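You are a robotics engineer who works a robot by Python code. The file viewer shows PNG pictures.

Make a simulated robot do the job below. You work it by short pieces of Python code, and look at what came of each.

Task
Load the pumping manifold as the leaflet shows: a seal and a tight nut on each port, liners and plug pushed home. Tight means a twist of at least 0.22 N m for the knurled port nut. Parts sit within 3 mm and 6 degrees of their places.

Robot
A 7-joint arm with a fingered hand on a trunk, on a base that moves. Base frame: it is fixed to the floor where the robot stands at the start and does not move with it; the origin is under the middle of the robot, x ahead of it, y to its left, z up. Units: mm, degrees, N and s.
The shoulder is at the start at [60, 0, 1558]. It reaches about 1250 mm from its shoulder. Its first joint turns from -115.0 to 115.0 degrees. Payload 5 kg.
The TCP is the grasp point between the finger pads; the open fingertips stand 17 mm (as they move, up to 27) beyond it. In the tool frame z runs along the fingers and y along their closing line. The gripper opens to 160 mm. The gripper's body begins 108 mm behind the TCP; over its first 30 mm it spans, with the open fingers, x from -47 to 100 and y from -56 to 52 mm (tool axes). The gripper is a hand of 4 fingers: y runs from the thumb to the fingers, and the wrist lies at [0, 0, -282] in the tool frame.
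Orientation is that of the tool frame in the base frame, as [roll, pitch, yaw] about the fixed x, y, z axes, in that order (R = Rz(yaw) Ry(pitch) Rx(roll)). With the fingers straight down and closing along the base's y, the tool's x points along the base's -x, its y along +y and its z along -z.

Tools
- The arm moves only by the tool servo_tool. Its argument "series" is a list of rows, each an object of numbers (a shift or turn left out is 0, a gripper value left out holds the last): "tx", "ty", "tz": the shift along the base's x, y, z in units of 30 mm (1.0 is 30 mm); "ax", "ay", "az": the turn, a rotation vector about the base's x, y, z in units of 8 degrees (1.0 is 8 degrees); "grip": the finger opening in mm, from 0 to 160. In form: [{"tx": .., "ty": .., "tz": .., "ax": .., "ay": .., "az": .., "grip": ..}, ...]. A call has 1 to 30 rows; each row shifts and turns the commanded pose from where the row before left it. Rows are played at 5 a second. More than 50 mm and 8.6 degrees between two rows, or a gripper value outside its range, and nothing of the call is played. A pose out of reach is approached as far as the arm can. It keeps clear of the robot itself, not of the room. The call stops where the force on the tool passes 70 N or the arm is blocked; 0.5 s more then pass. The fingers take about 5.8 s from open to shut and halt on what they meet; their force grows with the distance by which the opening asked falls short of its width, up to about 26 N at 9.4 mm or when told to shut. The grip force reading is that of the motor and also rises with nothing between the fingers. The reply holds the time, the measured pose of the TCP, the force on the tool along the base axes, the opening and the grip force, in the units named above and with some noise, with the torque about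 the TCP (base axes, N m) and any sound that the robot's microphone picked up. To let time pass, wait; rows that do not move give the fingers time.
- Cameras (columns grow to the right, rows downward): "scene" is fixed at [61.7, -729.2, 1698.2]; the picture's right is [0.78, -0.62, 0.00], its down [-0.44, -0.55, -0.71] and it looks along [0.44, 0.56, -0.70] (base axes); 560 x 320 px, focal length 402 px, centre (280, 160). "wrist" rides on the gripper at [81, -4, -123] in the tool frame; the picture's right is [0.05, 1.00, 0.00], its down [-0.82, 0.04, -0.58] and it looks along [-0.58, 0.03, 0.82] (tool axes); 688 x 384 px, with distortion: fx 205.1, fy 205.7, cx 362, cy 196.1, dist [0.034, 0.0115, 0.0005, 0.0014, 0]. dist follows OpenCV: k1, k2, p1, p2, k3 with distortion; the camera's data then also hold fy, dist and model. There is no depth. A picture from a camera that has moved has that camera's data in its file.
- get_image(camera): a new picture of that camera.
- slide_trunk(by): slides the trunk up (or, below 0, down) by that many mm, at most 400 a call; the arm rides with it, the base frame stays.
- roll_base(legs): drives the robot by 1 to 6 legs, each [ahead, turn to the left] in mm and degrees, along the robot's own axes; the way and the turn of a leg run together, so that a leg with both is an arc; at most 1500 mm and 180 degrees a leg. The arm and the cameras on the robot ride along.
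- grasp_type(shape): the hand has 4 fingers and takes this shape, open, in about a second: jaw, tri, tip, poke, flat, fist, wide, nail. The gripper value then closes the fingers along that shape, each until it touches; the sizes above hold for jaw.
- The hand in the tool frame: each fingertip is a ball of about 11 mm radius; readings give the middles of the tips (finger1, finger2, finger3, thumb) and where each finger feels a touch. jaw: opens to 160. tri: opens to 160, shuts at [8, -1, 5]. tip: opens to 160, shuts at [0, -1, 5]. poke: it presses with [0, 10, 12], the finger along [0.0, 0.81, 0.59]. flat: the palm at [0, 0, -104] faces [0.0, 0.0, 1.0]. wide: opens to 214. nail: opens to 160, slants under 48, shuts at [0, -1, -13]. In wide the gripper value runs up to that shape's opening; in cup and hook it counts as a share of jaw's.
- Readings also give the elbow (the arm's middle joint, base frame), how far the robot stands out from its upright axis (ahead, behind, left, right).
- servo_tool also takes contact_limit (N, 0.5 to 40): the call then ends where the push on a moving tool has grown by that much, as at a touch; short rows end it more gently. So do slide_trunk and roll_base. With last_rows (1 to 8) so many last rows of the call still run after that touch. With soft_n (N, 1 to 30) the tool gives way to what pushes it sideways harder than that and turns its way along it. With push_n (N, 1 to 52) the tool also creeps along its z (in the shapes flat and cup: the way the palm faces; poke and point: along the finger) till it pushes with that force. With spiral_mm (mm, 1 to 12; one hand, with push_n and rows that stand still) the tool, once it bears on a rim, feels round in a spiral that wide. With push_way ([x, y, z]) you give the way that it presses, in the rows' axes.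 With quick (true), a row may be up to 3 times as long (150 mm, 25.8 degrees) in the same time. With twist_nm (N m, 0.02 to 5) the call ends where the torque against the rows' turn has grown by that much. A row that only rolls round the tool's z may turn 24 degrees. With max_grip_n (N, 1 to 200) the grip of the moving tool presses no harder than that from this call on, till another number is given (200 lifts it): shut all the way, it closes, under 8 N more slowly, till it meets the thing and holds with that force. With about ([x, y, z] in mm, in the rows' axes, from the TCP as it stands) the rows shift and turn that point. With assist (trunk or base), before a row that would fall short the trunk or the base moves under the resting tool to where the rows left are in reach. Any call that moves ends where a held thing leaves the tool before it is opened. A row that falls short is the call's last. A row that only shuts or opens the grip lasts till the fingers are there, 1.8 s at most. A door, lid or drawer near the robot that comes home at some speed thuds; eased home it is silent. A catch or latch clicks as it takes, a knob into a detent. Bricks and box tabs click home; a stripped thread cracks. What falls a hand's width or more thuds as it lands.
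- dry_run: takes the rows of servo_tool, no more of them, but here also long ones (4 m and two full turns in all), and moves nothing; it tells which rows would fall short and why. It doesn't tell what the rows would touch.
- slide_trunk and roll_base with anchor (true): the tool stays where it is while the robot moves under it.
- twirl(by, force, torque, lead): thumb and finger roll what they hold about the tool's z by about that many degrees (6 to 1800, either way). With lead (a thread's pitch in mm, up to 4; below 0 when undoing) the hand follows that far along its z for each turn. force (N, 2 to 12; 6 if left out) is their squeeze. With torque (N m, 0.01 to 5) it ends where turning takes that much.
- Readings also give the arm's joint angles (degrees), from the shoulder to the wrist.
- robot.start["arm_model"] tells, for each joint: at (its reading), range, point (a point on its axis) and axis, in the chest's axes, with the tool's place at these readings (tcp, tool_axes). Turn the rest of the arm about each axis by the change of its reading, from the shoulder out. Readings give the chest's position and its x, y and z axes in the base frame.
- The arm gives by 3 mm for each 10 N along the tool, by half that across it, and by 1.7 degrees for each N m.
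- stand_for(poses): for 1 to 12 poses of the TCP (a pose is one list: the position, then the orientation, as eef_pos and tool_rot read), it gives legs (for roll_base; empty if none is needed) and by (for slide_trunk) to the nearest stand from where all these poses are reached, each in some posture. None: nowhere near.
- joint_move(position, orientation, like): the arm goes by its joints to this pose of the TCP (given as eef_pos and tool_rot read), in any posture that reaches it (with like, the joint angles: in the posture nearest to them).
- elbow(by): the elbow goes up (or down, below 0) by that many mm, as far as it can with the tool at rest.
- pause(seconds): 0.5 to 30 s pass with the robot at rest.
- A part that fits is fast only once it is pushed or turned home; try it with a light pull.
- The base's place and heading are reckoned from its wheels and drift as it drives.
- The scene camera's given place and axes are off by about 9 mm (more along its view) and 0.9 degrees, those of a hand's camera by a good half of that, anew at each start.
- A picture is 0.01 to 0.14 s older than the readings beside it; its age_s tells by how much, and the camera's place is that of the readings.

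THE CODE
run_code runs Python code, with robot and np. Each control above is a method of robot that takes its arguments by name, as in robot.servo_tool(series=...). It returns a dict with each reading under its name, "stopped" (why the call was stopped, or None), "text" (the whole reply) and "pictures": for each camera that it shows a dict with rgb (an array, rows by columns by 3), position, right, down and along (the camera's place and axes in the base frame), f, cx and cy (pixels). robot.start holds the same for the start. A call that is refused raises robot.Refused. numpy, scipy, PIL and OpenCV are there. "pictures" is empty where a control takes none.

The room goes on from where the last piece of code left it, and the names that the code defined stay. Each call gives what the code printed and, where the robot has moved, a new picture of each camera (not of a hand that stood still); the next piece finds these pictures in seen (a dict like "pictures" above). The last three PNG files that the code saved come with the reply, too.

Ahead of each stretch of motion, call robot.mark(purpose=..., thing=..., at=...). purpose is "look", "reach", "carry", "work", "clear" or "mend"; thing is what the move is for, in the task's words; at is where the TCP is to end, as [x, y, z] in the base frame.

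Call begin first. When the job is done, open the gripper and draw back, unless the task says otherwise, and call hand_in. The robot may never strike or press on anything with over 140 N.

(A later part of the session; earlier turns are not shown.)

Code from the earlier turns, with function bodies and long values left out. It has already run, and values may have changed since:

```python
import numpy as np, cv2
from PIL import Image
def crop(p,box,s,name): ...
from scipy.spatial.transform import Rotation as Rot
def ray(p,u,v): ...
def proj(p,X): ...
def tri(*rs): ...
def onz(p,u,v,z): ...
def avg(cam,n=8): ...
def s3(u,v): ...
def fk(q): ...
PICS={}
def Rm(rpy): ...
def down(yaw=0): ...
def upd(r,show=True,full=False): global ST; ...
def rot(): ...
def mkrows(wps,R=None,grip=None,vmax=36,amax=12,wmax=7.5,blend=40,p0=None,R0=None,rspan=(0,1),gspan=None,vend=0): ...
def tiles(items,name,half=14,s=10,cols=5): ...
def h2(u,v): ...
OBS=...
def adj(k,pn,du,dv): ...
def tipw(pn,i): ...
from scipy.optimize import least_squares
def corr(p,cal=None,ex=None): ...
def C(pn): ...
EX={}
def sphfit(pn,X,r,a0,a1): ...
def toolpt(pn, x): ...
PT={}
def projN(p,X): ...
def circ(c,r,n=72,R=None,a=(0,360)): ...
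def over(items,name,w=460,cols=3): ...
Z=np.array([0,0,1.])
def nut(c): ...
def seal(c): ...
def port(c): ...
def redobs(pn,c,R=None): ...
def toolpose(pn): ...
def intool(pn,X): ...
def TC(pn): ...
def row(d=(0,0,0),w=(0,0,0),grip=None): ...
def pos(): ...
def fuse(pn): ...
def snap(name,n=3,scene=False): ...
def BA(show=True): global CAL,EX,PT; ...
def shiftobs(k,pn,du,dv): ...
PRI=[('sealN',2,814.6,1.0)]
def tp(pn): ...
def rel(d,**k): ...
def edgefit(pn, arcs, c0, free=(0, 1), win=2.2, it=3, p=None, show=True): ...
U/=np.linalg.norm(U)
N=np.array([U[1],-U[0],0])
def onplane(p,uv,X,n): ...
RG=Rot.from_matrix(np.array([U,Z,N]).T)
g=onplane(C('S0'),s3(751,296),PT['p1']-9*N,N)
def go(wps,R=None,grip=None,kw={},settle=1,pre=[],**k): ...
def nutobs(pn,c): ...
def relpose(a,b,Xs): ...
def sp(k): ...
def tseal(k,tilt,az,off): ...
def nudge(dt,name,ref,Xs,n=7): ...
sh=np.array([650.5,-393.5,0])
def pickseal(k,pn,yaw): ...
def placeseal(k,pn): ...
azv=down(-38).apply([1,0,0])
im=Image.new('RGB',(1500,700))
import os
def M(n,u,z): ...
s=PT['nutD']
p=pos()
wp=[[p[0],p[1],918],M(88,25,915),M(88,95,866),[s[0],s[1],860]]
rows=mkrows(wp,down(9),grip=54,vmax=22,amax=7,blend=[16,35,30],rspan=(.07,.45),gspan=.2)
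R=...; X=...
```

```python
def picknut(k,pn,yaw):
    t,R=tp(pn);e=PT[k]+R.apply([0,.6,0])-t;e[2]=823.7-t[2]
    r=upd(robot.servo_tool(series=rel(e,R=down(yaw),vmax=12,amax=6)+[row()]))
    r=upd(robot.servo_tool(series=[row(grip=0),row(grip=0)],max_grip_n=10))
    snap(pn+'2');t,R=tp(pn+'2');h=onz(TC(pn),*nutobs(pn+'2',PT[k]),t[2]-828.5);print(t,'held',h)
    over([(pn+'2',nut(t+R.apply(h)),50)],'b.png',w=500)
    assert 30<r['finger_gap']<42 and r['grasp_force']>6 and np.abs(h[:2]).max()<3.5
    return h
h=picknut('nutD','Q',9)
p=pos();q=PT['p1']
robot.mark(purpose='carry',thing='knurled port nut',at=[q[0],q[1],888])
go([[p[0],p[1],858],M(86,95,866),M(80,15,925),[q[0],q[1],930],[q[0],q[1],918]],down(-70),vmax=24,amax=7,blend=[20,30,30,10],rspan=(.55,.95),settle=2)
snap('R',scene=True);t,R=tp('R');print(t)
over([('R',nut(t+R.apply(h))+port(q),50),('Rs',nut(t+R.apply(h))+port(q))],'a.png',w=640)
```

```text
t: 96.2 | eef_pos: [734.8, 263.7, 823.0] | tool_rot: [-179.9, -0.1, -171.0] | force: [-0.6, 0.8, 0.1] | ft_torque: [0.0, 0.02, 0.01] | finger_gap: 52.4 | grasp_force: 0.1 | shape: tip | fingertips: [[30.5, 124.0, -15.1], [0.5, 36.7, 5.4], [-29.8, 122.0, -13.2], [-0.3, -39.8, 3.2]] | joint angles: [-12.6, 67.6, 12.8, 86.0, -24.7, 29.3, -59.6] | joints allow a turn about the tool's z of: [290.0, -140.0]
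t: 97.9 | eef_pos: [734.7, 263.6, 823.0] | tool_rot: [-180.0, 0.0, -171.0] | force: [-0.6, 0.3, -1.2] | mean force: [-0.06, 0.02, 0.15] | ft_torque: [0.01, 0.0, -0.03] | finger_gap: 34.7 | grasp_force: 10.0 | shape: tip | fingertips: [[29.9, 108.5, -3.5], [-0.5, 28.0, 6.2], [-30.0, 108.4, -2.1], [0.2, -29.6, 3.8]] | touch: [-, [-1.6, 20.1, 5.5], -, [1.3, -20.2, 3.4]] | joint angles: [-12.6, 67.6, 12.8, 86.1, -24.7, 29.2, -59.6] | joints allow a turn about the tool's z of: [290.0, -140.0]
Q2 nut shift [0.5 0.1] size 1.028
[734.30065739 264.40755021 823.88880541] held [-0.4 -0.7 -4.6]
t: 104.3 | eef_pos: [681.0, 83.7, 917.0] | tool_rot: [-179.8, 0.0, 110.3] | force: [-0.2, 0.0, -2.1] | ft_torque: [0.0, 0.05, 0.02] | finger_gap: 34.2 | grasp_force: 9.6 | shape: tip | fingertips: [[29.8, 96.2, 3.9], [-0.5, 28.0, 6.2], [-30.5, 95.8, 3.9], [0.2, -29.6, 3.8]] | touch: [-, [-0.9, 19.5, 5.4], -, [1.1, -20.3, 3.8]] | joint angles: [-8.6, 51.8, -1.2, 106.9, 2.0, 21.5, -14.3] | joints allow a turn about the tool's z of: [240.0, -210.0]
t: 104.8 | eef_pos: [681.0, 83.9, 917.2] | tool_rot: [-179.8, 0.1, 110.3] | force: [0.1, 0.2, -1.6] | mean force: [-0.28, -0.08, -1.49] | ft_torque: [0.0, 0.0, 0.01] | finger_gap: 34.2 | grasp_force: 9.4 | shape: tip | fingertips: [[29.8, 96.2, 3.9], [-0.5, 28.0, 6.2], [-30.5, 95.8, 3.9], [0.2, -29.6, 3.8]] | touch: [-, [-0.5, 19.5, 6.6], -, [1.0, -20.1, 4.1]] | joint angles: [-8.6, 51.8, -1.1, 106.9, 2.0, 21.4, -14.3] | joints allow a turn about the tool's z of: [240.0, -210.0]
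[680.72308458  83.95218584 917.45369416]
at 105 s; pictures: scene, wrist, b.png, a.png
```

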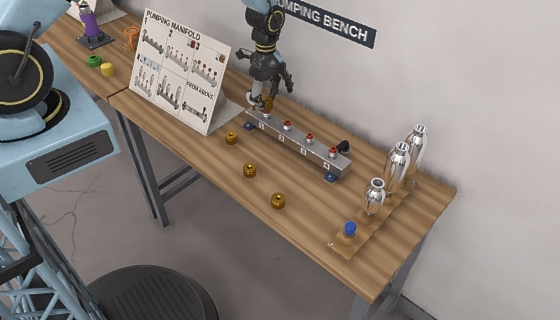

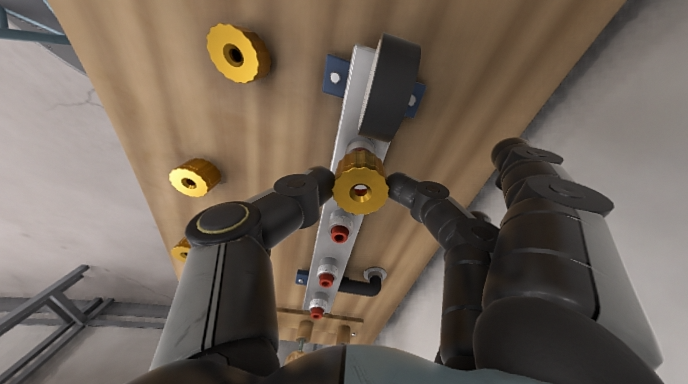

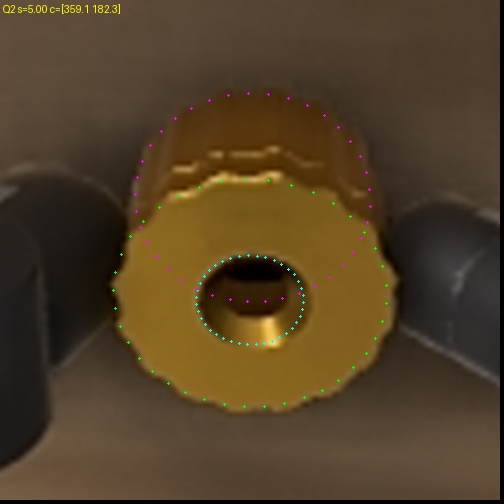

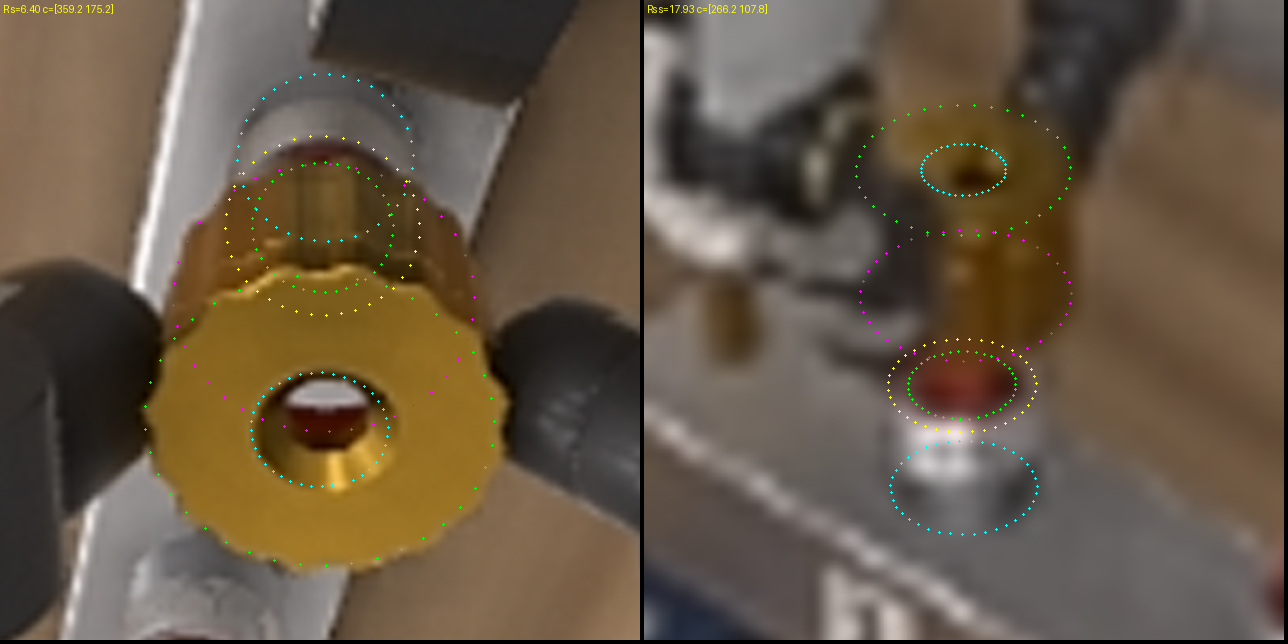

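```python
def nut(c): return [(c,19.6),(c,7.5),(c-28*Z,19.6)]
def setnut(k,pn,h):
    t,R=tp(pn);h=onz(TC(pn),*nutobs(pn,t+R.apply(h)),h[2]);e=PT[k]-(t+R.apply(h+[0,0,28]));print('held',h,'err',e.round(1))
    rows=rel([e[0],e[1],-8],vmax=5,amax=5,vend=4)+rel([0,0,e[2]+8+2],vmax=4,amax=9,vend=2)+[row([0,0,-1.5])]*12
    r=upd(robot.servo_tool(series=rows,contact_limit=3.5));print(len(rows),pos())
    snap(pn+'2',scene=True);t,R=tp(pn+'2');print(t,'nut bottom under rim',PT[k][2]-(t[2]-h[2]-28))
    over([(pn+'2',nut(t+R.apply(h))+port(PT[k])[2:],50),(pn+'2s',nut(t+R.apply(h))+port(PT[k])[2:])],'a.png',w=640)
    return h
h=setnut('p1','R',h)
```

```text
R nut shift [-0.11  0.75] size 0.982
held [-1.  -0.7 -4.6] err [ -0.9   1.2 -20.6]
t: 107.9 | eef_pos: [679.1, 84.9, 888.6] | tool_rot: [-179.9, 0.2, 110.3] | force: [1.5, -1.8, -3.1] | ft_torque: [0.0, -0.09, 0.01] | finger_gap: 34.0 | grasp_force: 9.9 | shape: tip | fingertips: [[29.8, 96.2, 3.9], [-0.5, 28.0, 6.2], [-30.5, 95.8, 3.9], [0.2, -29.6, 3.8]] | touch: [-, [-0.9, 19.3, 6.0], -, [0.8, -19.9, 4.3]] | joint angles: [-8.7, 54.6, -1.0, 106.2, 2.0, 19.3, -14.1] | joints allow a turn about the tool's z of: [240.0, -210.0] | stopped in row 13: the force on the tool changed by as much as was asked; the commanded pose now lies on the row's line, as far along as the tool got
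17 [678.80057794  84.76989126 889.17469127]
[678.72729339  84.96050708 889.44437467] nut bottom under rim 7.428740645190828
at 108 s; pictures: scene, wrist, a.png
```

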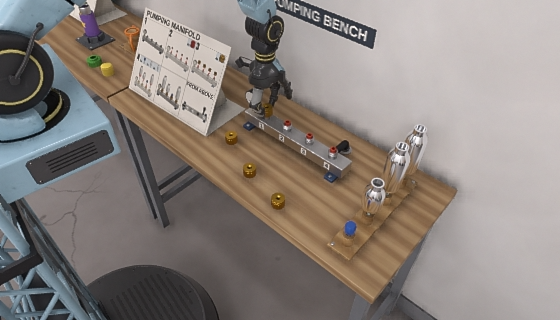

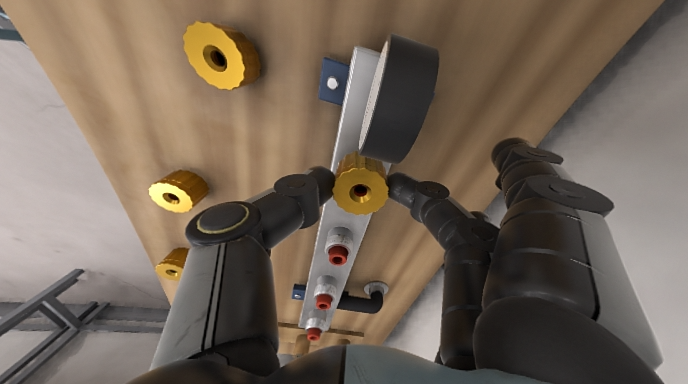

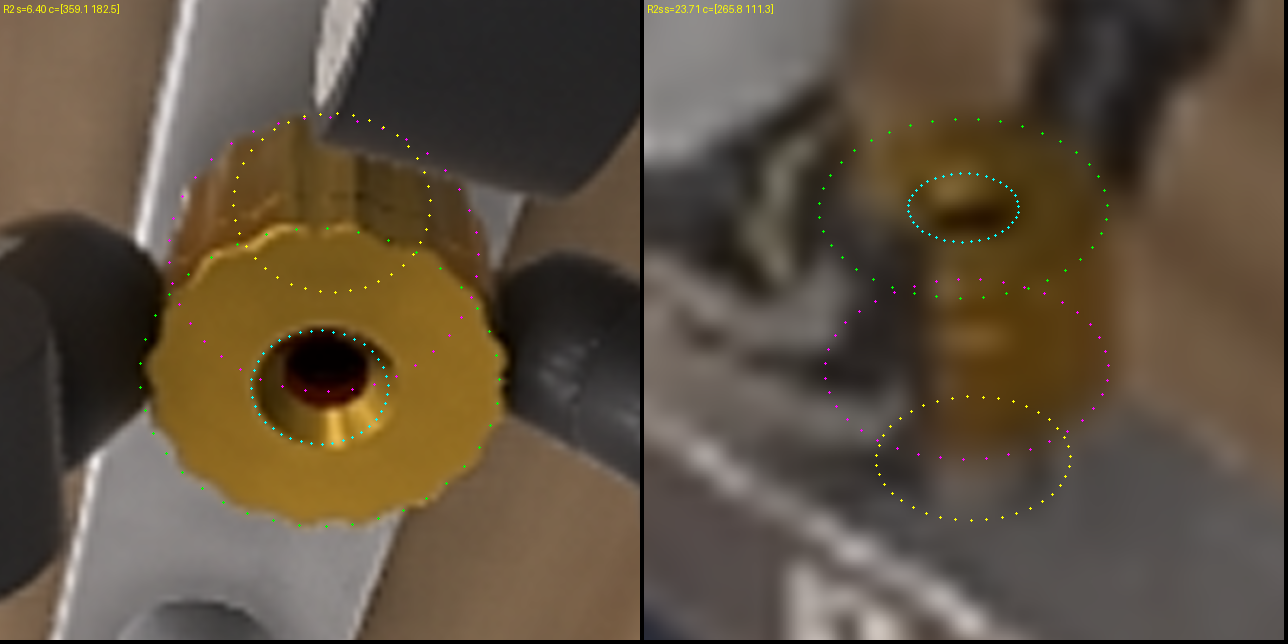

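```python
q=PT['p1']
robot.mark(purpose='work',thing='knurled port nut',at=[q[0],q[1],886])
r=upd(robot.twirl(by=900,force=12,torque=.32,lead=2))
snap('R3',scene=True);t,R=tp('R3');print(t)
over([('R3',nut(q+18*Z),50),('R3s',nut(q+18*Z))],'a.png',w=640)
```

```text
t: 120.6 | eef_pos: [670.0, 83.5, 887.0] | tool_rot: [179.5, -0.1, 29.3] | force: [-0.4, -0.3, 1.2] | mean force: [-3.05, -2.07, 0.62] | ft_torque: [0.0, 0.01, 0.05] | finger_gap: 51.8 | grasp_force: 0.1 | shape: tip | fingertips: [[30.4, 120.8, -10.7], [0.4, 34.4, 5.6], [-29.5, 123.5, -15.2], [0.6, -40.3, 4.2]] | touch: [-, -, -, [11.8, -37.9, 2.3]] | joint angles: [-19.8, 55.7, -14.9, 107.5, 34.8, 21.0, 39.1] | fingers rolled: 71.0 | strokes: 3 | stopped: the twist at the wrist rose to the torque asked for
[671.04443043  83.26235526 887.4217585 ]
at 121 s; pictures: scene, wrist, a.png
```

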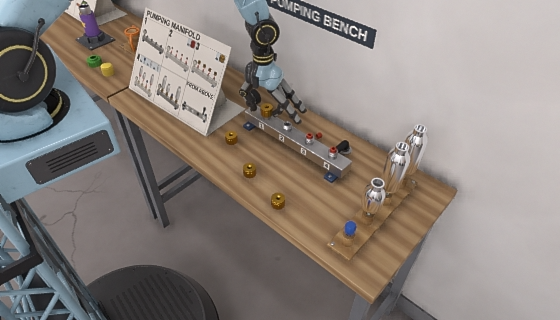

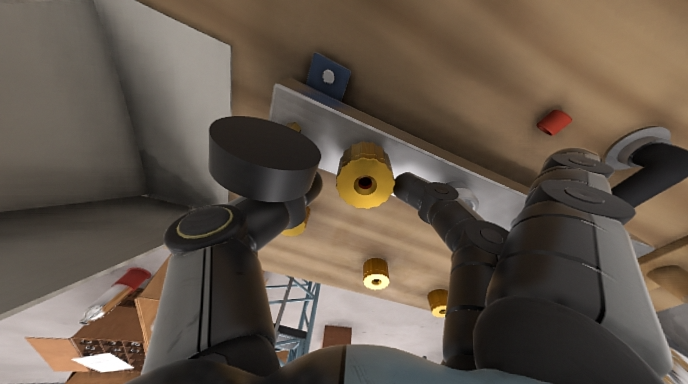

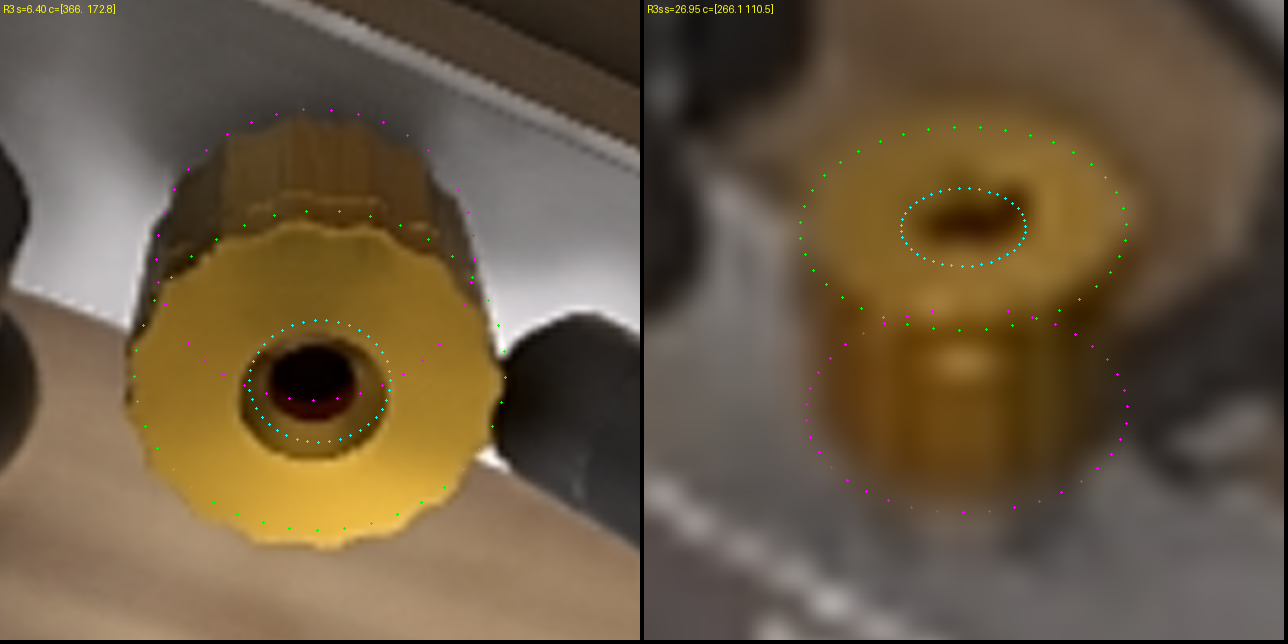

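```python
X=onz(C('R3'),554,122.5,809.7);print(X,onz(C('R3s'),318.5,135,809.7),(X-PT['p1'])@N,(X-PT['p1'])@U)
def lying(c,a):
    d=np.array([np.cos(np.radians(a)),np.sin(np.radians(a)),0]);R=Rot.from_rotvec(np.cross(Z,d)*np.pi/2);c=np.array(c)
    return [(c+7*d,9,R),(c+7*d,4.5,R),(c-7*d,9,R)]
def redmask(pn,m,half=30,s=6,th=.30):
    w=2*half*s;im=cv2.warpAffine(PICS[pn]['rgb'],np.array([[s,0,w/2-m[0]*s],[0,s,w/2-m[1]*s]]),(w,w),flags=cv2.INTER_CUBIC).astype(float)
    k=((im[...,0]-im[...,1])/(im[...,0]+im[...,1]+1)>th).astype(np.uint8)
    cs=max(cv2.findContours(k,cv2.RETR_EXTERNAL,cv2.CHAIN_APPROX_NONE)[0],key=cv2.contourArea)[:,0]
    return (cs-w/2)/s+m
DIRS=np.array([[np.cos(a),np.sin(a)] for a in np.linspace(0,2*np.pi,48,endpoint=False)])
def fitlying(pn,X):
    p=C(pn);sup=(redmask(pn,proj(p,X))@DIRS.T).max(0);out=[]
    def f(v):
        L=lying([v[0],v[1],809.7],v[2]);P_=np.vstack([projN(p,circ(c,r,36,R)) for c,r,R in (L[0],L[2])]);return (P_@DIRS.T).max(0)-sup-v[3]
    for a in range(0,180,30):
        s=least_squares(f,[X[0],X[1],a,0]);out.append((round(s.cost,2),s.x.round(1)))
    out.sort(key=lambda o:o[0]);print(out);return out[0][1]
v=fitlying('R3',X)
over([('R3',lying([v[0],v[1],809.7],v[2]),30),('R3s',lying([v[0],v[1],809.7],v[2]),30),('R3s',[(g,25,RG)],20)],'a.png')
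print('hose',onz(C('R3'),637,148,803),onz(C('R'),374,274,803))
```

```text
[786.2 -56.5 809.7] [786.8 -58.6 809.7] 84.18484738316324 -155.01275527810395
[(np.float64(5.66), array([ 7.858e+02, -5.560e+01, -5.500e+00, -1.000e-01])), (np.float64(5.66), array([ 7.858e+02, -5.560e+01, -5.500e+00, -1.000e-01])), (np.float64(5.67), array([785.8, -55.6, 174.3,  -0. ])), (np.float64(10.04), array([ 7.859e+02, -5.550e+01,  9.590e+01,  5.000e-01])), (np.float64(10.04), array([ 7.859e+02, -5.550e+01,  9.590e+01,  5.000e-01])), (np.float64(72.41), array([ 7.859e+02, -5.570e+01,  6.260e+01,  4.000e-01]))]
hose [ 812.4 -153.   803. ] [ 809.8 -153.5  803. ]
at 121 s; pictures: a.png
```

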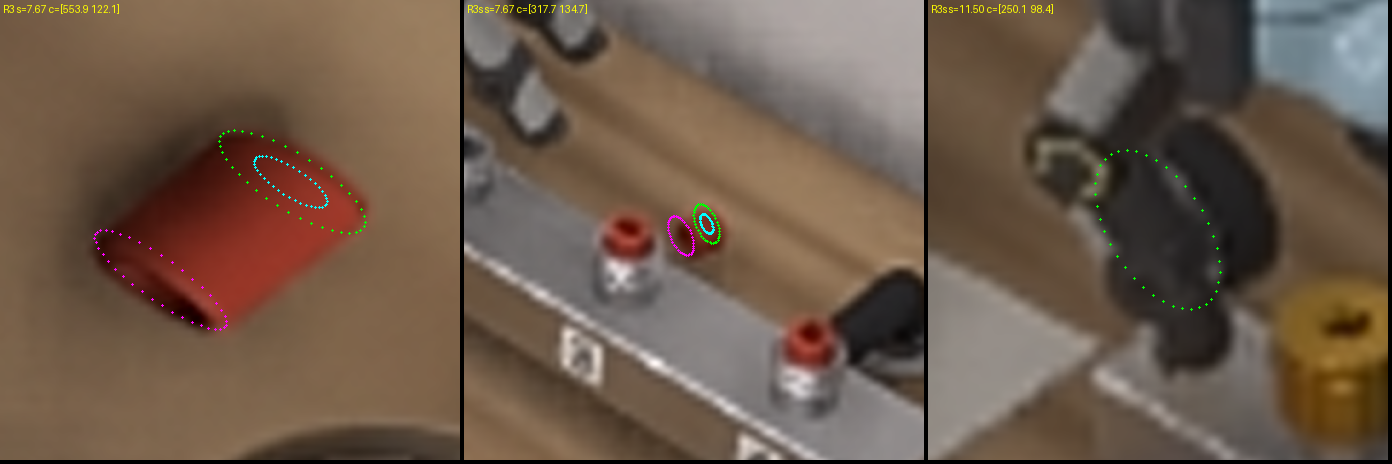

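```python
def handS(gap=28,outer=1.0,jaw=False):
    S=[];L=[]
    def chain(name,ps):
        for (a,ra),(b,rb) in zip(ps[:-1],ps[1:]):
            for s in np.linspace(0,1,6): S.append(np.r_[(1-s)*np.array(a,float)+s*np.array(b,float),(1-s)*ra+s*rb]);L.append(name)
    yf=gap/2+10;yt=gap/2+12.5
    def fing(x): return [((x,yf,6),10.5),((x,yf+17-(yf-25)*.2,-11),12.5),((x,58+(yf-25)*.6,-52),14.5),((x,35,-115),17)]
    chain('mid',fing(0))
    chain('thumb',[((0,-yt,4),13),((0,-yt-12,-17),15),((0,-61-(yt-27)*.6,-51),17),((0,-35,-115),20)])
    for x in(30,-30):
        o=outer
        chain('f%d'%(1 if x>0 else 3),fing(x) if jaw else [((x,100+24*o,2-16*o),10.5),((x,97+17*o,-22-13*o),12.5),((x,78+9*o,-62-9*o),14.5),((x,35,-115),17)])
    for x in(-30,0,30):
        for y in(-25,0,32):
            for z in(-128,-148): S.append(np.array([x,y,z,20.]));L.append('body')
    S.append(np.array([0,-36,-128,21.]));L.append('body')
    chain('cam',[((81,-4,-123),22),((50,0,-145),14)]);chain('wrist',[((0,0,-185),38),((0,0,-230),45),((0,0,-282),72)])
    return np.array(S),L
def sbox(Q,lo,hi):
    c=(np.array(lo)+hi)/2;q=np.abs(Q-c)-(np.array(hi)-lo)/2;return np.linalg.norm(np.maximum(q,0),axis=1)+np.minimum(q.max(1),0)
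def scyl(P,c,r,z0,z1):
    q=np.c_[np.linalg.norm(P[:,:2]-np.array(c)[:2],axis=1)-r,np.abs(P[:,2]-(z0+z1)/2)-(z1-z0)/2];return np.linalg.norm(np.maximum(q,0),axis=1)+np.minimum(q.max(1),0)
def liner(c,top): return [(c,30,top-(103 if top-0<1000 else 165),top-28),(c,18,top-28,top)]
CYL={'p1':[(PT['p1'],20,848,894)],'p2':[(PT['p2'],14,848,873.5)],'p3':[(PT['p3'],14,848,873.5),(PT['p3'],9,870,882)],'p4':[(PT['p4'],14,848,873.5),(PT['p4'],9,870,882)],
 'nutA':[(PT['nutA'],20,800,829)],'nutB':[(PT['nutB'],20,800,829)],'nutC':[(PT['nutC'],20,800,829)],'plug':[(PT['plug'],15,800,885)],
 'short':liner(sh,967),'tall1':liner(PT['tall1'],1029),'tall2':liner(PT['tall2'],1029)}
def dists(P):
    Q=np.c_[(P-PT['p1'])@N,(P-PT['p1'])@U,P[:,2]];D={}
    D['table']=np.where(Q[:,0]>-290,Q[:,2]-800.7,500);D['wall']=180-Q[:,0];D['manifold']=sbox(Q,[-24.5,-325,800],[24.5,90,848.5])
    D['gauge']=scyl(Q[:,[1,2,0]],[63,898.5],26,-11,11);D['hose']=sbox(Q,[24,-268,800],[108,-242,845])
    a=np.arctan2(146,265);L=np.c_[(Q[:,0]+164)*np.cos(a)-(Q[:,2]-801)*np.sin(a),Q[:,1],(Q[:,0]+164)*np.sin(a)+(Q[:,2]-801)*np.cos(a)]
    D['leaflet']=sbox(L,[-1,122,0],[6,545,304])
    for k,cs in CYL.items(): D[k]=np.min([scyl(P,*c) for c in cs],0)
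    return D
def check(rows,p0=None,R0=None,extra=[],lim=25,**k):
    X=pos() if p0 is None else np.array(p0,float);R=rot() if R0 is None else R0;S,L=handS(**k);best={}
    if extra: S=np.vstack([S,extra]);L=L+['held']*len(extra)
    for i,r_ in enumerate(rows):
        for _ in range(3):
            X=X+10*np.array([r_['tx'],r_['ty'],r_['tz']]);R=Rot.from_rotvec(np.radians(8/3*np.array([r_['ax'],r_['ay'],r_['az']])))*R
            for n,d in dists(X+R.apply(S[:,:3])).items():
                d=d-S[:,3];j=d.argmin()
                if d[j]<best.get(n,(lim,))[0]: best[n]=(round(float(d[j]),1),L[j],i)
    print(len(rows),best);return X,R
def lean(yaw,th): return Rot.from_euler('z',yaw,degrees=True)*Rot.from_euler('y',th,degrees=True)*down(0)
SL=np.array([v[0],v[1],809.7]);sa=v[2];dS=np.array([np.cos(np.radians(sa)),np.sin(np.radians(sa)),0])
Rp=lean(sa,-25);zp=Rp.apply(Z);G=SL-5.3*dS+4.3*Z-5*zp
p=pos();p1_=p+rot().apply([-3,2.5,0])
rows=[row(p1_-p)]+mkrows([[p1_[0],p1_[1],945],M(5,-120,950),G-95*zp,G-22*zp],Rp,grip=28,p0=p1_,vmax=30,amax=9,wmax=8.4,blend=[25,40,30],rspan=(.13,.72),gspan=.15)
X,R=check(rows,gap=40);print(robot.dry_run(series=rows[:30])['text'])
check(rel(22*zp),X,R)
for ps in(-100,-115,-130):
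    Rq=lean(ps,65);check([row()],PT['p2']+11*Z-5*Rq.apply(Z),Rq,gap=17,outer=0,lim=60)
```

```text
34 {'manifold': (9.0, 'thumb', 33), 'gauge': (-1.9, 'thumb', 0), 'p1': (-1.1, 'mid', 0), 'p3': (9.8, 'thumb', 29), 'p2': (20.5, 'f1', 33), 'table': (21.1, 'thumb', 33)}
every row is in reach
fingertips at the last pose, as now bent (base frame): [[740.0, 71.0, 857.0], [766.0, -19.0, 854.0], [793.0, 68.0, 886.0], [758.0, -93.0, 856.0]]
3 {'table': (1.2, 'thumb', 2), 'manifold': (6.1, 'thumb', 2), 'p2': (7.7, 'f1', 2), 'p3': (7.5, 'thumb', 2), 'hose': (24.3, 'thumb', 2)}
1 {'table': (47.3, 'f3', 0), 'manifold': (23.4, 'thumb', 0), 'hose': (50.6, 'f3', 0), 'p1': (53.6, 'thumb', 0), 'p2': (0.4, 'thumb', 0), 'p3': (10.0, 'f3', 0), 'p4': (26.3, 'body', 0), 'short': (48.6, 'wrist', 0), 'tall1': (48.7, 'wrist', 0)}
1 {'table': (47.3, 'f3', 0), 'manifold': (19.7, 'f3', 0), 'hose': (48.0, 'f3', 0), 'p1': (48.2, 'thumb', 0), 'p2': (0.4, 'thumb', 0), 'p3': (-0.6, 'f3', 0), 'p4': (43.4, 'f3', 0)}
1 {'table': (47.3, 'f3', 0), 'manifold': (10.8, 'f3', 0), 'hose': (45.9, 'f3', 0), 'p1': (43.3, 'thumb', 0), 'p2': (0.4, 'thumb', 0), 'p3': (-7.6, 'f3', 0), 'p4': (46.0, 'f3', 0)}
at 121 s; pictures: scene, wrist
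```

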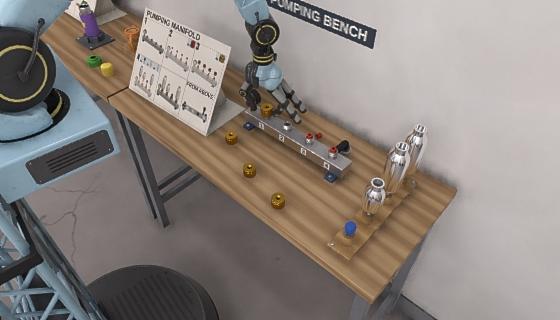

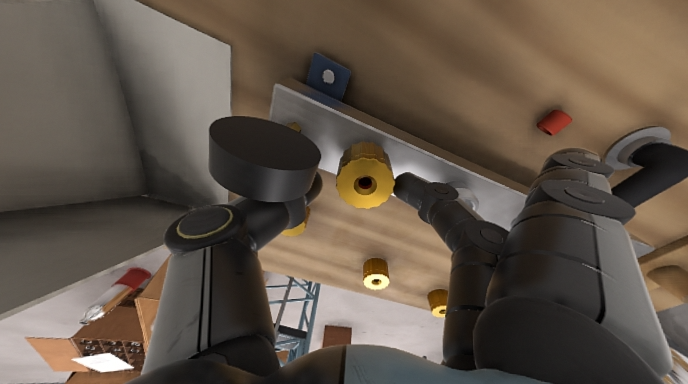

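```python
def play(rows,**kw):
    for i in range(0,len(rows),30):
        r=upd(robot.servo_tool(series=rows[i:i+30],**kw))
        if r['stopped']: print('STOPPED',r['stopped']);break
    return r
rows=[row(p1_-p)]+mkrows([[p1_[0],p1_[1],945],M(5,-110,950),G-95*zp],Rp,grip=28,p0=p1_,vmax=30,amax=14,wmax=8.4,blend=[25,40],rspan=(.16,.92),gspan=.2)
X,R=check(rows[1:],p1_,gap=40)
robot.mark(purpose='mend',thing='seal',at=[float(x) for x in G])
r=play(rows+[row()])
snap('T');v=fitlying('T',SL)
over([('T',lying([v[0],v[1],809.7],v[2]),30)],'a.png')
```

```text
25 {'manifold': (22.4, 'thumb', 0), 'gauge': (-0.3, 'thumb', 0), 'p1': (1.1, 'mid', 1), 'p3': (16.7, 'thumb', 24)}
t: 126.5 | eef_pos: [739.5, -51.0, 905.2] | tool_rot: [179.9, 24.9, 174.3] | force: [0.8, -0.3, -0.1] | ft_torque: [-0.01, 0.01, -0.04] | finger_gap: 27.3 | grasp_force: 0.1 | shape: tip | fingertips: [[30.3, 125.3, -15.1], [-0.3, 25.3, 6.1], [-30.1, 124.5, -14.9], [0.0, -26.0, 5.3]] | joint angles: [-12.5, 55.5, -19.5, 115.0, -40.0, -18.4, -38.5] | joints allow a turn about the tool's z of: [360.0, -190.0]
[(np.float64(0.12), array([ 7.87e+02, -5.65e+01, -3.00e+00,  3.00e-01])), (np.float64(0.12), array([ 7.87e+02, -5.65e+01, -3.00e+00,  3.00e-01])), (np.float64(0.12), array([ 7.870e+02, -5.650e+01,  1.769e+02,  3.000e-01])), (np.float64(8.04), array([ 7.87e+02, -5.64e+01,  9.41e+01, -3.00e-01])), (np.float64(8.04), array([ 7.87e+02, -5.64e+01,  9.41e+01, -3.00e-01])), (np.float64(10.64), array([ 7.87e+02, -5.66e+01,  7.63e+01, -3.00e-01]))]
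at 127 s; pictures: scene, wrist, a.png
```

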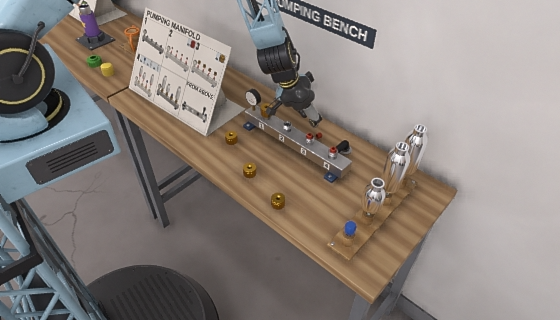

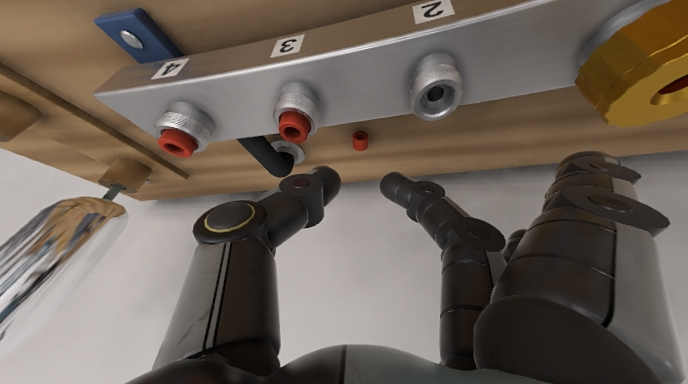

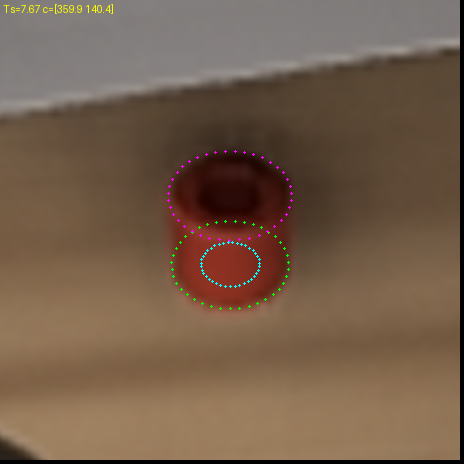

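```python
SL=np.array([786.6,-56.3,809.7]);sa=-3.5;dS=np.array([np.cos(np.radians(sa)),np.sin(np.radians(sa)),0])
Rp=lean(sa,-24);zp=Rp.apply(Z);G=SL-5.3*dS+4.3*Z-5*zp+Rp.apply([0,.6,0])
rows=mkrows([G-8*zp+9*Z],Rp,vmax=16,amax=6);X,R=check(rows)
r=play(rows+[row(),row()])
snap('T2');v=fitlying('T2',SL);print(tp('T2')[0],X)
over([('T2',lying([v[0],v[1],809.7],v[2]),35),('T2',port(PT['p2']))],'a.png',w=600)
```

```text
8 {'p1': (12.6, 'f1', 1), 'p3': (14.1, 'thumb', 4), 'manifold': (15.4, 'thumb', 7), 'p2': (19.1, 'f1', 7), 'table': (17.5, 'thumb', 7)}
t: 128.7 | eef_pos: [776.0, -56.6, 832.9] | tool_rot: [179.8, 24.1, 176.7] | force: [-0.2, -0.4, -0.1] | mean force: [0.43, -0.16, 0.21] | ft_torque: [0.03, 0.0, -0.01] | finger_gap: 27.3 | grasp_force: 0.1 | shape: tip | fingertips: [[30.3, 125.3, -15.1], [-0.3, 25.3, 6.1], [-30.1, 124.5, -14.9], [0.0, -26.0, 5.3]] | joint angles: [-9.1, 64.2, -16.8, 105.4, -42.3, -17.6, -38.3] | joints allow a turn about the tool's z of: [360.0, -190.0]
[(np.float64(14.39), array([ 7.871e+02, -5.710e+01,  1.756e+02,  4.000e-01])), (np.float64(14.56), array([ 7.871e+02, -5.710e+01, -4.000e+00,  4.000e-01])), (np.float64(14.58), array([ 7.871e+02, -5.710e+01, -3.000e+00,  4.000e-01])), (np.float64(20.03), array([ 7.868e+02, -5.700e+01,  1.016e+02, -1.000e-01])), (np.float64(24.57), array([ 7.869e+02, -5.710e+01,  8.980e+01, -3.000e-01])), (np.float64(26.27), array([ 7.869e+02, -5.720e+01,  7.710e+01, -1.000e-01]))]
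[775.76972111 -56.04130361 833.22061558] [776.06880073 -55.05476305 834.87609095]
at 129 s; pictures: scene, wrist, a.png
```

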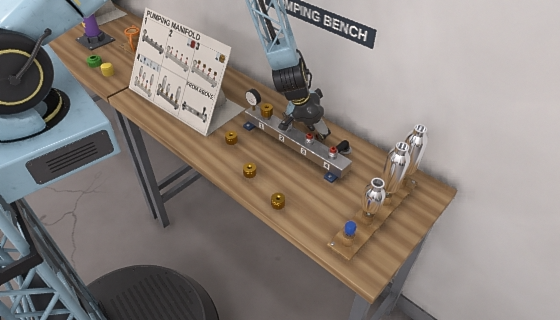

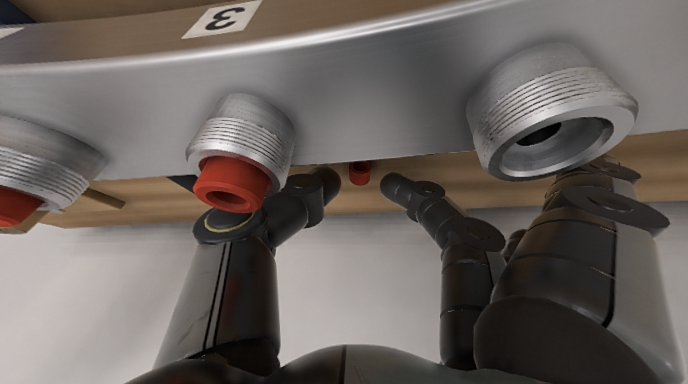

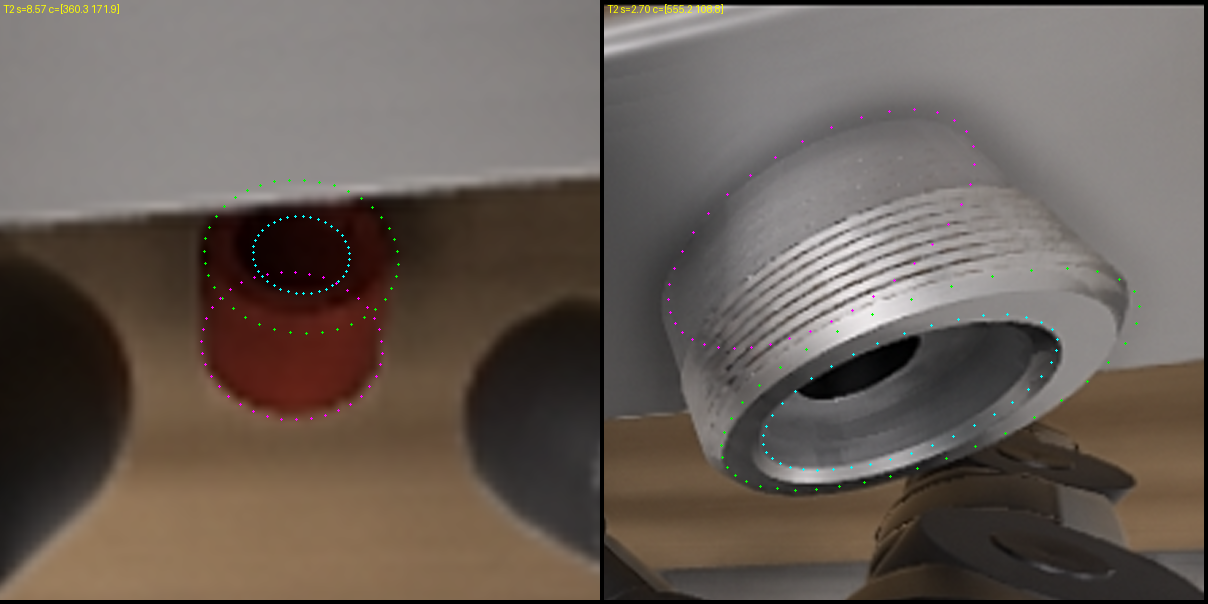

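```python
PT['lie']=SL.copy()
OBS['lie']={'R3':tuple(proj(C('R3'),[785.8,-55.6,809.7])),'T':tuple(proj(C('T'),[787.0,-56.5,809.7])),'T2':tuple(proj(C('T2'),[787.1,-57.1,809.7])+[-.3,-1.3])}
c=edgefit('T',[(0,9.7,(0,360),1)],PT['p2'],win=4);OBS['p2']['T']=tuple(proj(C('T'),c));shiftobs('p2','T2',-1.8,3.0)
OBS['nutB']['R3']=(375.5,280.5);OBS['foot4']['T']=(130.5,39.3)
tiles([(pn,k,OBS[k][pn]) for k,pn in(('nutB','R3'),('foot4','T'))]+[('T','p2',OBS['p2']['T']),('R3s','lie',proj(C('R3s'),SL))],'b.png',half=17)
PRI.append(('lie',2,809.9,.4))
BA(False);print(PT['lie'],PT['sealN'],{k:EX[k].round(1) for k in('R3','T','T2')},tp('T2')[0])
over([(pn,lying(PT['lie'],-3.5),25) for pn in('R3','T','T2')]+[(pn,[(PT['p2'],9.9),(PT['p2'],12.3)]) for pn in('T','T2')]+[('R3',nut(PT['p1']+19.5*Z))],'a.png')
```

```text
T edge [693.19  -4.95 873.47] n 48 rms 1.53 mean -0.35
[786.36936129 -56.92244929 809.48748406] [ 525.49232973 -333.69105342  815.21232617] {'R3': array([0.8, 0.1, 0.4, 0. , 0.1, 0. ]), 'T': array([-0.3,  0.4, -0.5,  0.1, -0.1,  0. ]), 'T2': array([ 0.2, -0.5, -0.2, -0.1,  0. , -0.1])} [775.4857624  -55.77869043 833.11984933]
at 129 s; pictures: b.png, a.png
```

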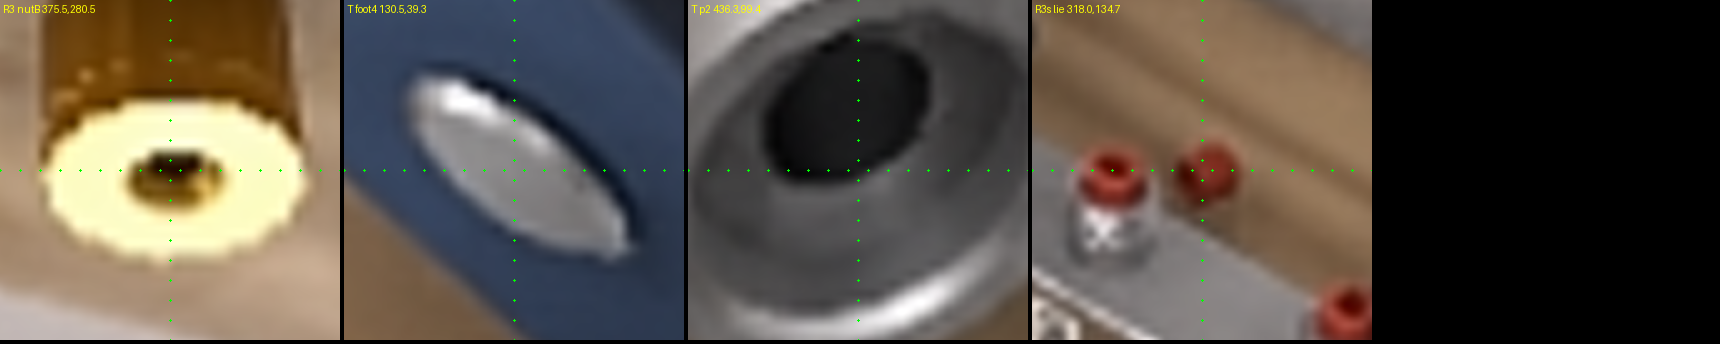

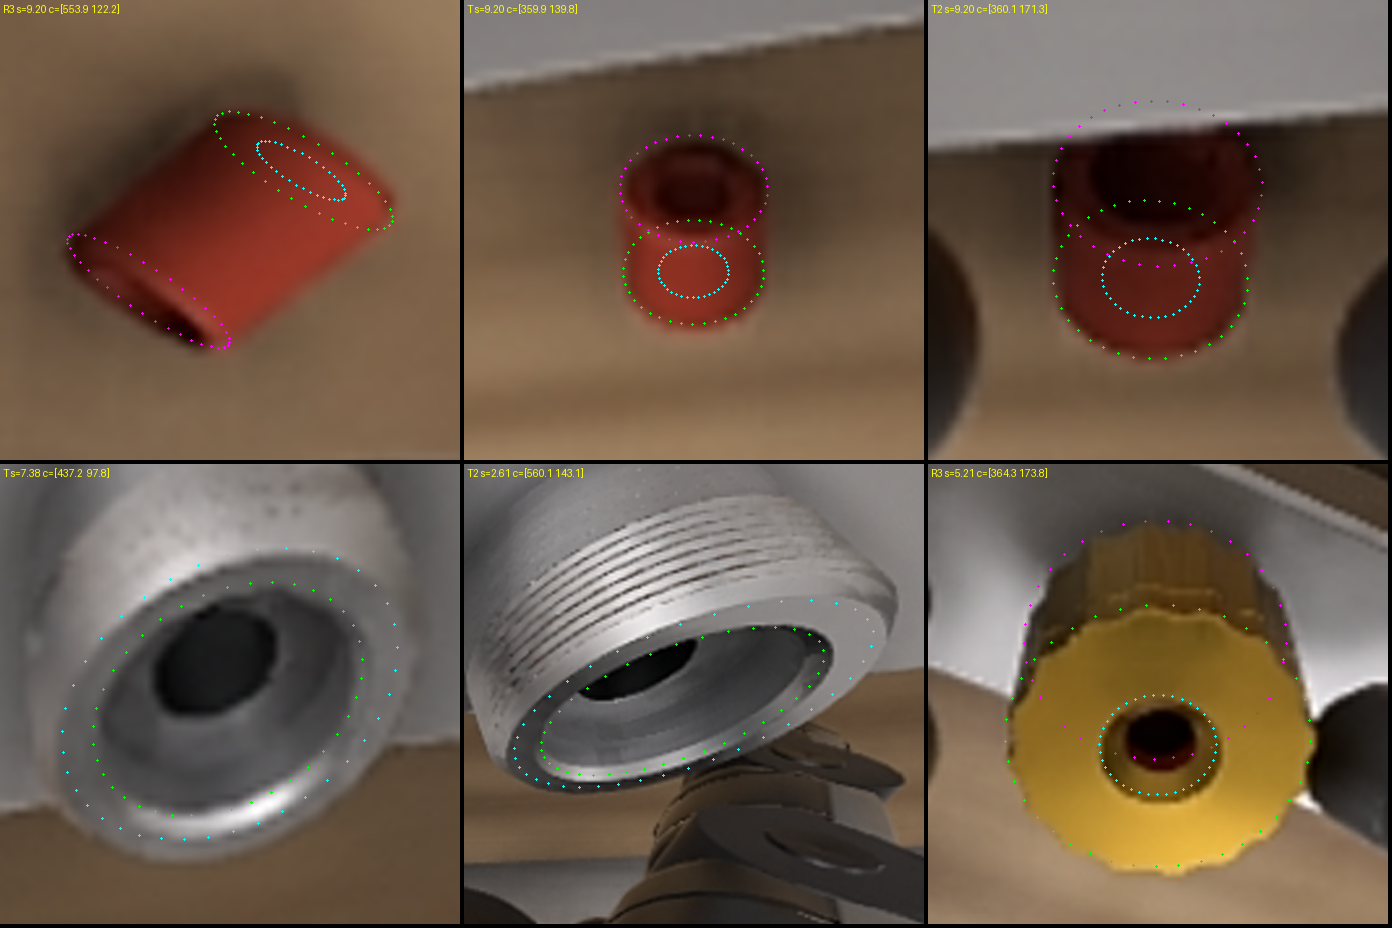

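```python
OBS['p2']['T']=tuple(proj(C('T'),PT['p2'])+[0,1.6]);adj('nutB','R3',.5,1.0);adj('foot4','T',.3,0);BA(False);print(PT['lie'])
SL=PT['lie'].copy();SL[2]=809.9;t,R=tp('T2');G=SL-5.2*dS+4.3*Z-5*zp+Rp.apply([0,.6,0]);e=G-t;print(G,e)
rows=rel(e+[0,0,2.5],vmax=5,amax=5,vend=2)+[row([0,0,-.7])]*9
r=play(rows,contact_limit=1.5);snap('T3');print(tp('T3')[0])
over([('T3',lying(PT['lie'],-3.5),35),('T3',[(PT['p2'],10.2),(PT['p2'],12.5)])],'a.png',w=600)
```

```text
[786.22600091 -56.84374056 809.37043144]
[779.04243909 -55.80325388 818.76772729] [  3.40606284  -0.08527778 -14.33226388]
t: 130.7 | eef_pos: [778.4, -55.4, 820.0] | tool_rot: [179.9, 24.2, 176.7] | force: [0.8, -0.1, -0.3] | ft_torque: [-0.01, 0.01, 0.01] | finger_gap: 29.2 | grasp_force: 0.1 | shape: tip | fingertips: [[30.3, 125.3, -15.1], [-0.3, 25.3, 6.1], [-30.1, 124.5, -14.9], [-0.2, -25.9, 3.7]] | joint angles: [-9.2, 65.7, -16.9, 104.2, -41.8, -17.9, -38.4] | joints allow a turn about the tool's z of: [360.0, -190.0] | stopped in row 8: the force on the tool changed by as much as was asked; the commanded pose now lies on the row's line, as far along as the tool got
STOPPED stopped in row 8: the force on the tool changed by as much as was asked; the commanded pose now lies on the row's line, as far along as the tool got
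[778.2315603  -55.87497572 820.51079519]
at 131 s; pictures: scene, wrist, a.png
```

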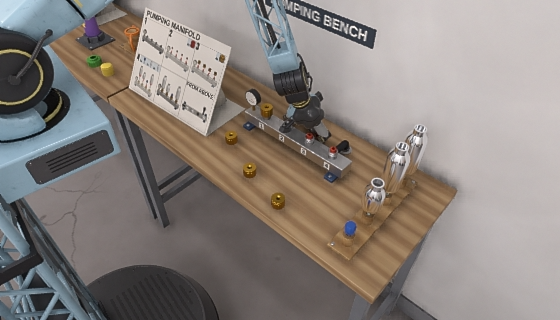

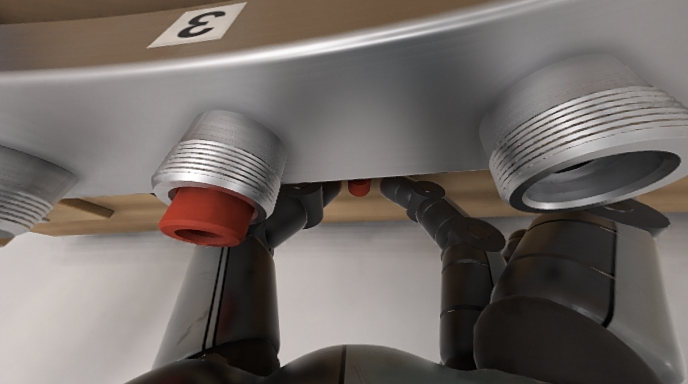

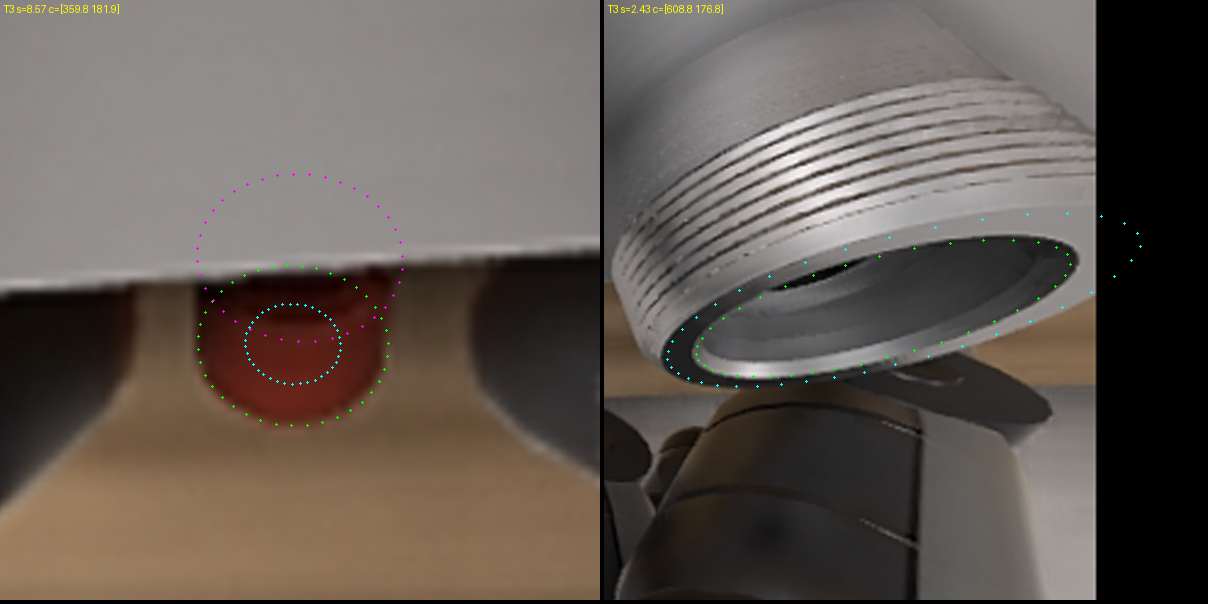

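```python
r=play([row([.5,-.3,-.7]),row([0,0,-.7]),row()]);snap('T4');print(tp('T4')[0])
if np.linalg.norm(r['force'])<6:
    r=play([row(grip=0),row(grip=0)],max_grip_n=5);snap('T5');print(tp('T5')[0])
    over([('T4',lying(PT['lie'],-3.5),35),('T5',lying(PT['lie'],-3.5),35)],'a.png',w=600)
```

```text
t: 131.5 | eef_pos: [779.4, -55.0, 819.4] | tool_rot: [179.9, 24.2, 176.8] | force: [-0.1, 0.5, 2.4] | ft_torque: [-0.09, 0.0, 0.02] | finger_gap: 29.5 | grasp_force: 0.1 | shape: tip | fingertips: [[30.3, 125.3, -15.1], [-0.3, 25.3, 6.1], [-30.1, 124.5, -14.9], [-0.2, -25.9, 3.7]] | touch: [-, -, -, [7.8, -28.6, 17.9]] | joint angles: [-9.2, 65.8, -16.9, 104.0, -41.8, -17.8, -38.3] | joints allow a turn about the tool's z of: [360.0, -190.0]
[779.06834205 -55.86225333 820.40332436]
t: 133.4 | eef_pos: [779.5, -56.1, 821.0] | tool_rot: [-179.8, 24.1, 176.8] | force: [-0.1, -0.8, 3.3] | mean force: [-0.06, -0.77, 3.09] | ft_torque: [0.0, 0.02, -0.02] | finger_gap: 11.2 | grasp_force: 4.9 | shape: tip | fingertips: [[29.7, 108.1, -2.5], [-0.4, 15.5, 6.1], [-29.7, 106.7, -1.8], [0.1, -17.9, 3.6]] | touch: [[33.8, 108.1, 7.3], [0.4, 7.8, 9.2], -, [3.7, -13.3, 13.3]] | joint angles: [-9.3, 65.8, -16.9, 104.0, -41.8, -17.8, -38.3] | joints allow a turn about the tool's z of: [360.0, -190.0]
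[779.38236528 -55.39557106 820.53846463]
at 133 s; pictures: scene, wrist, a.png
```

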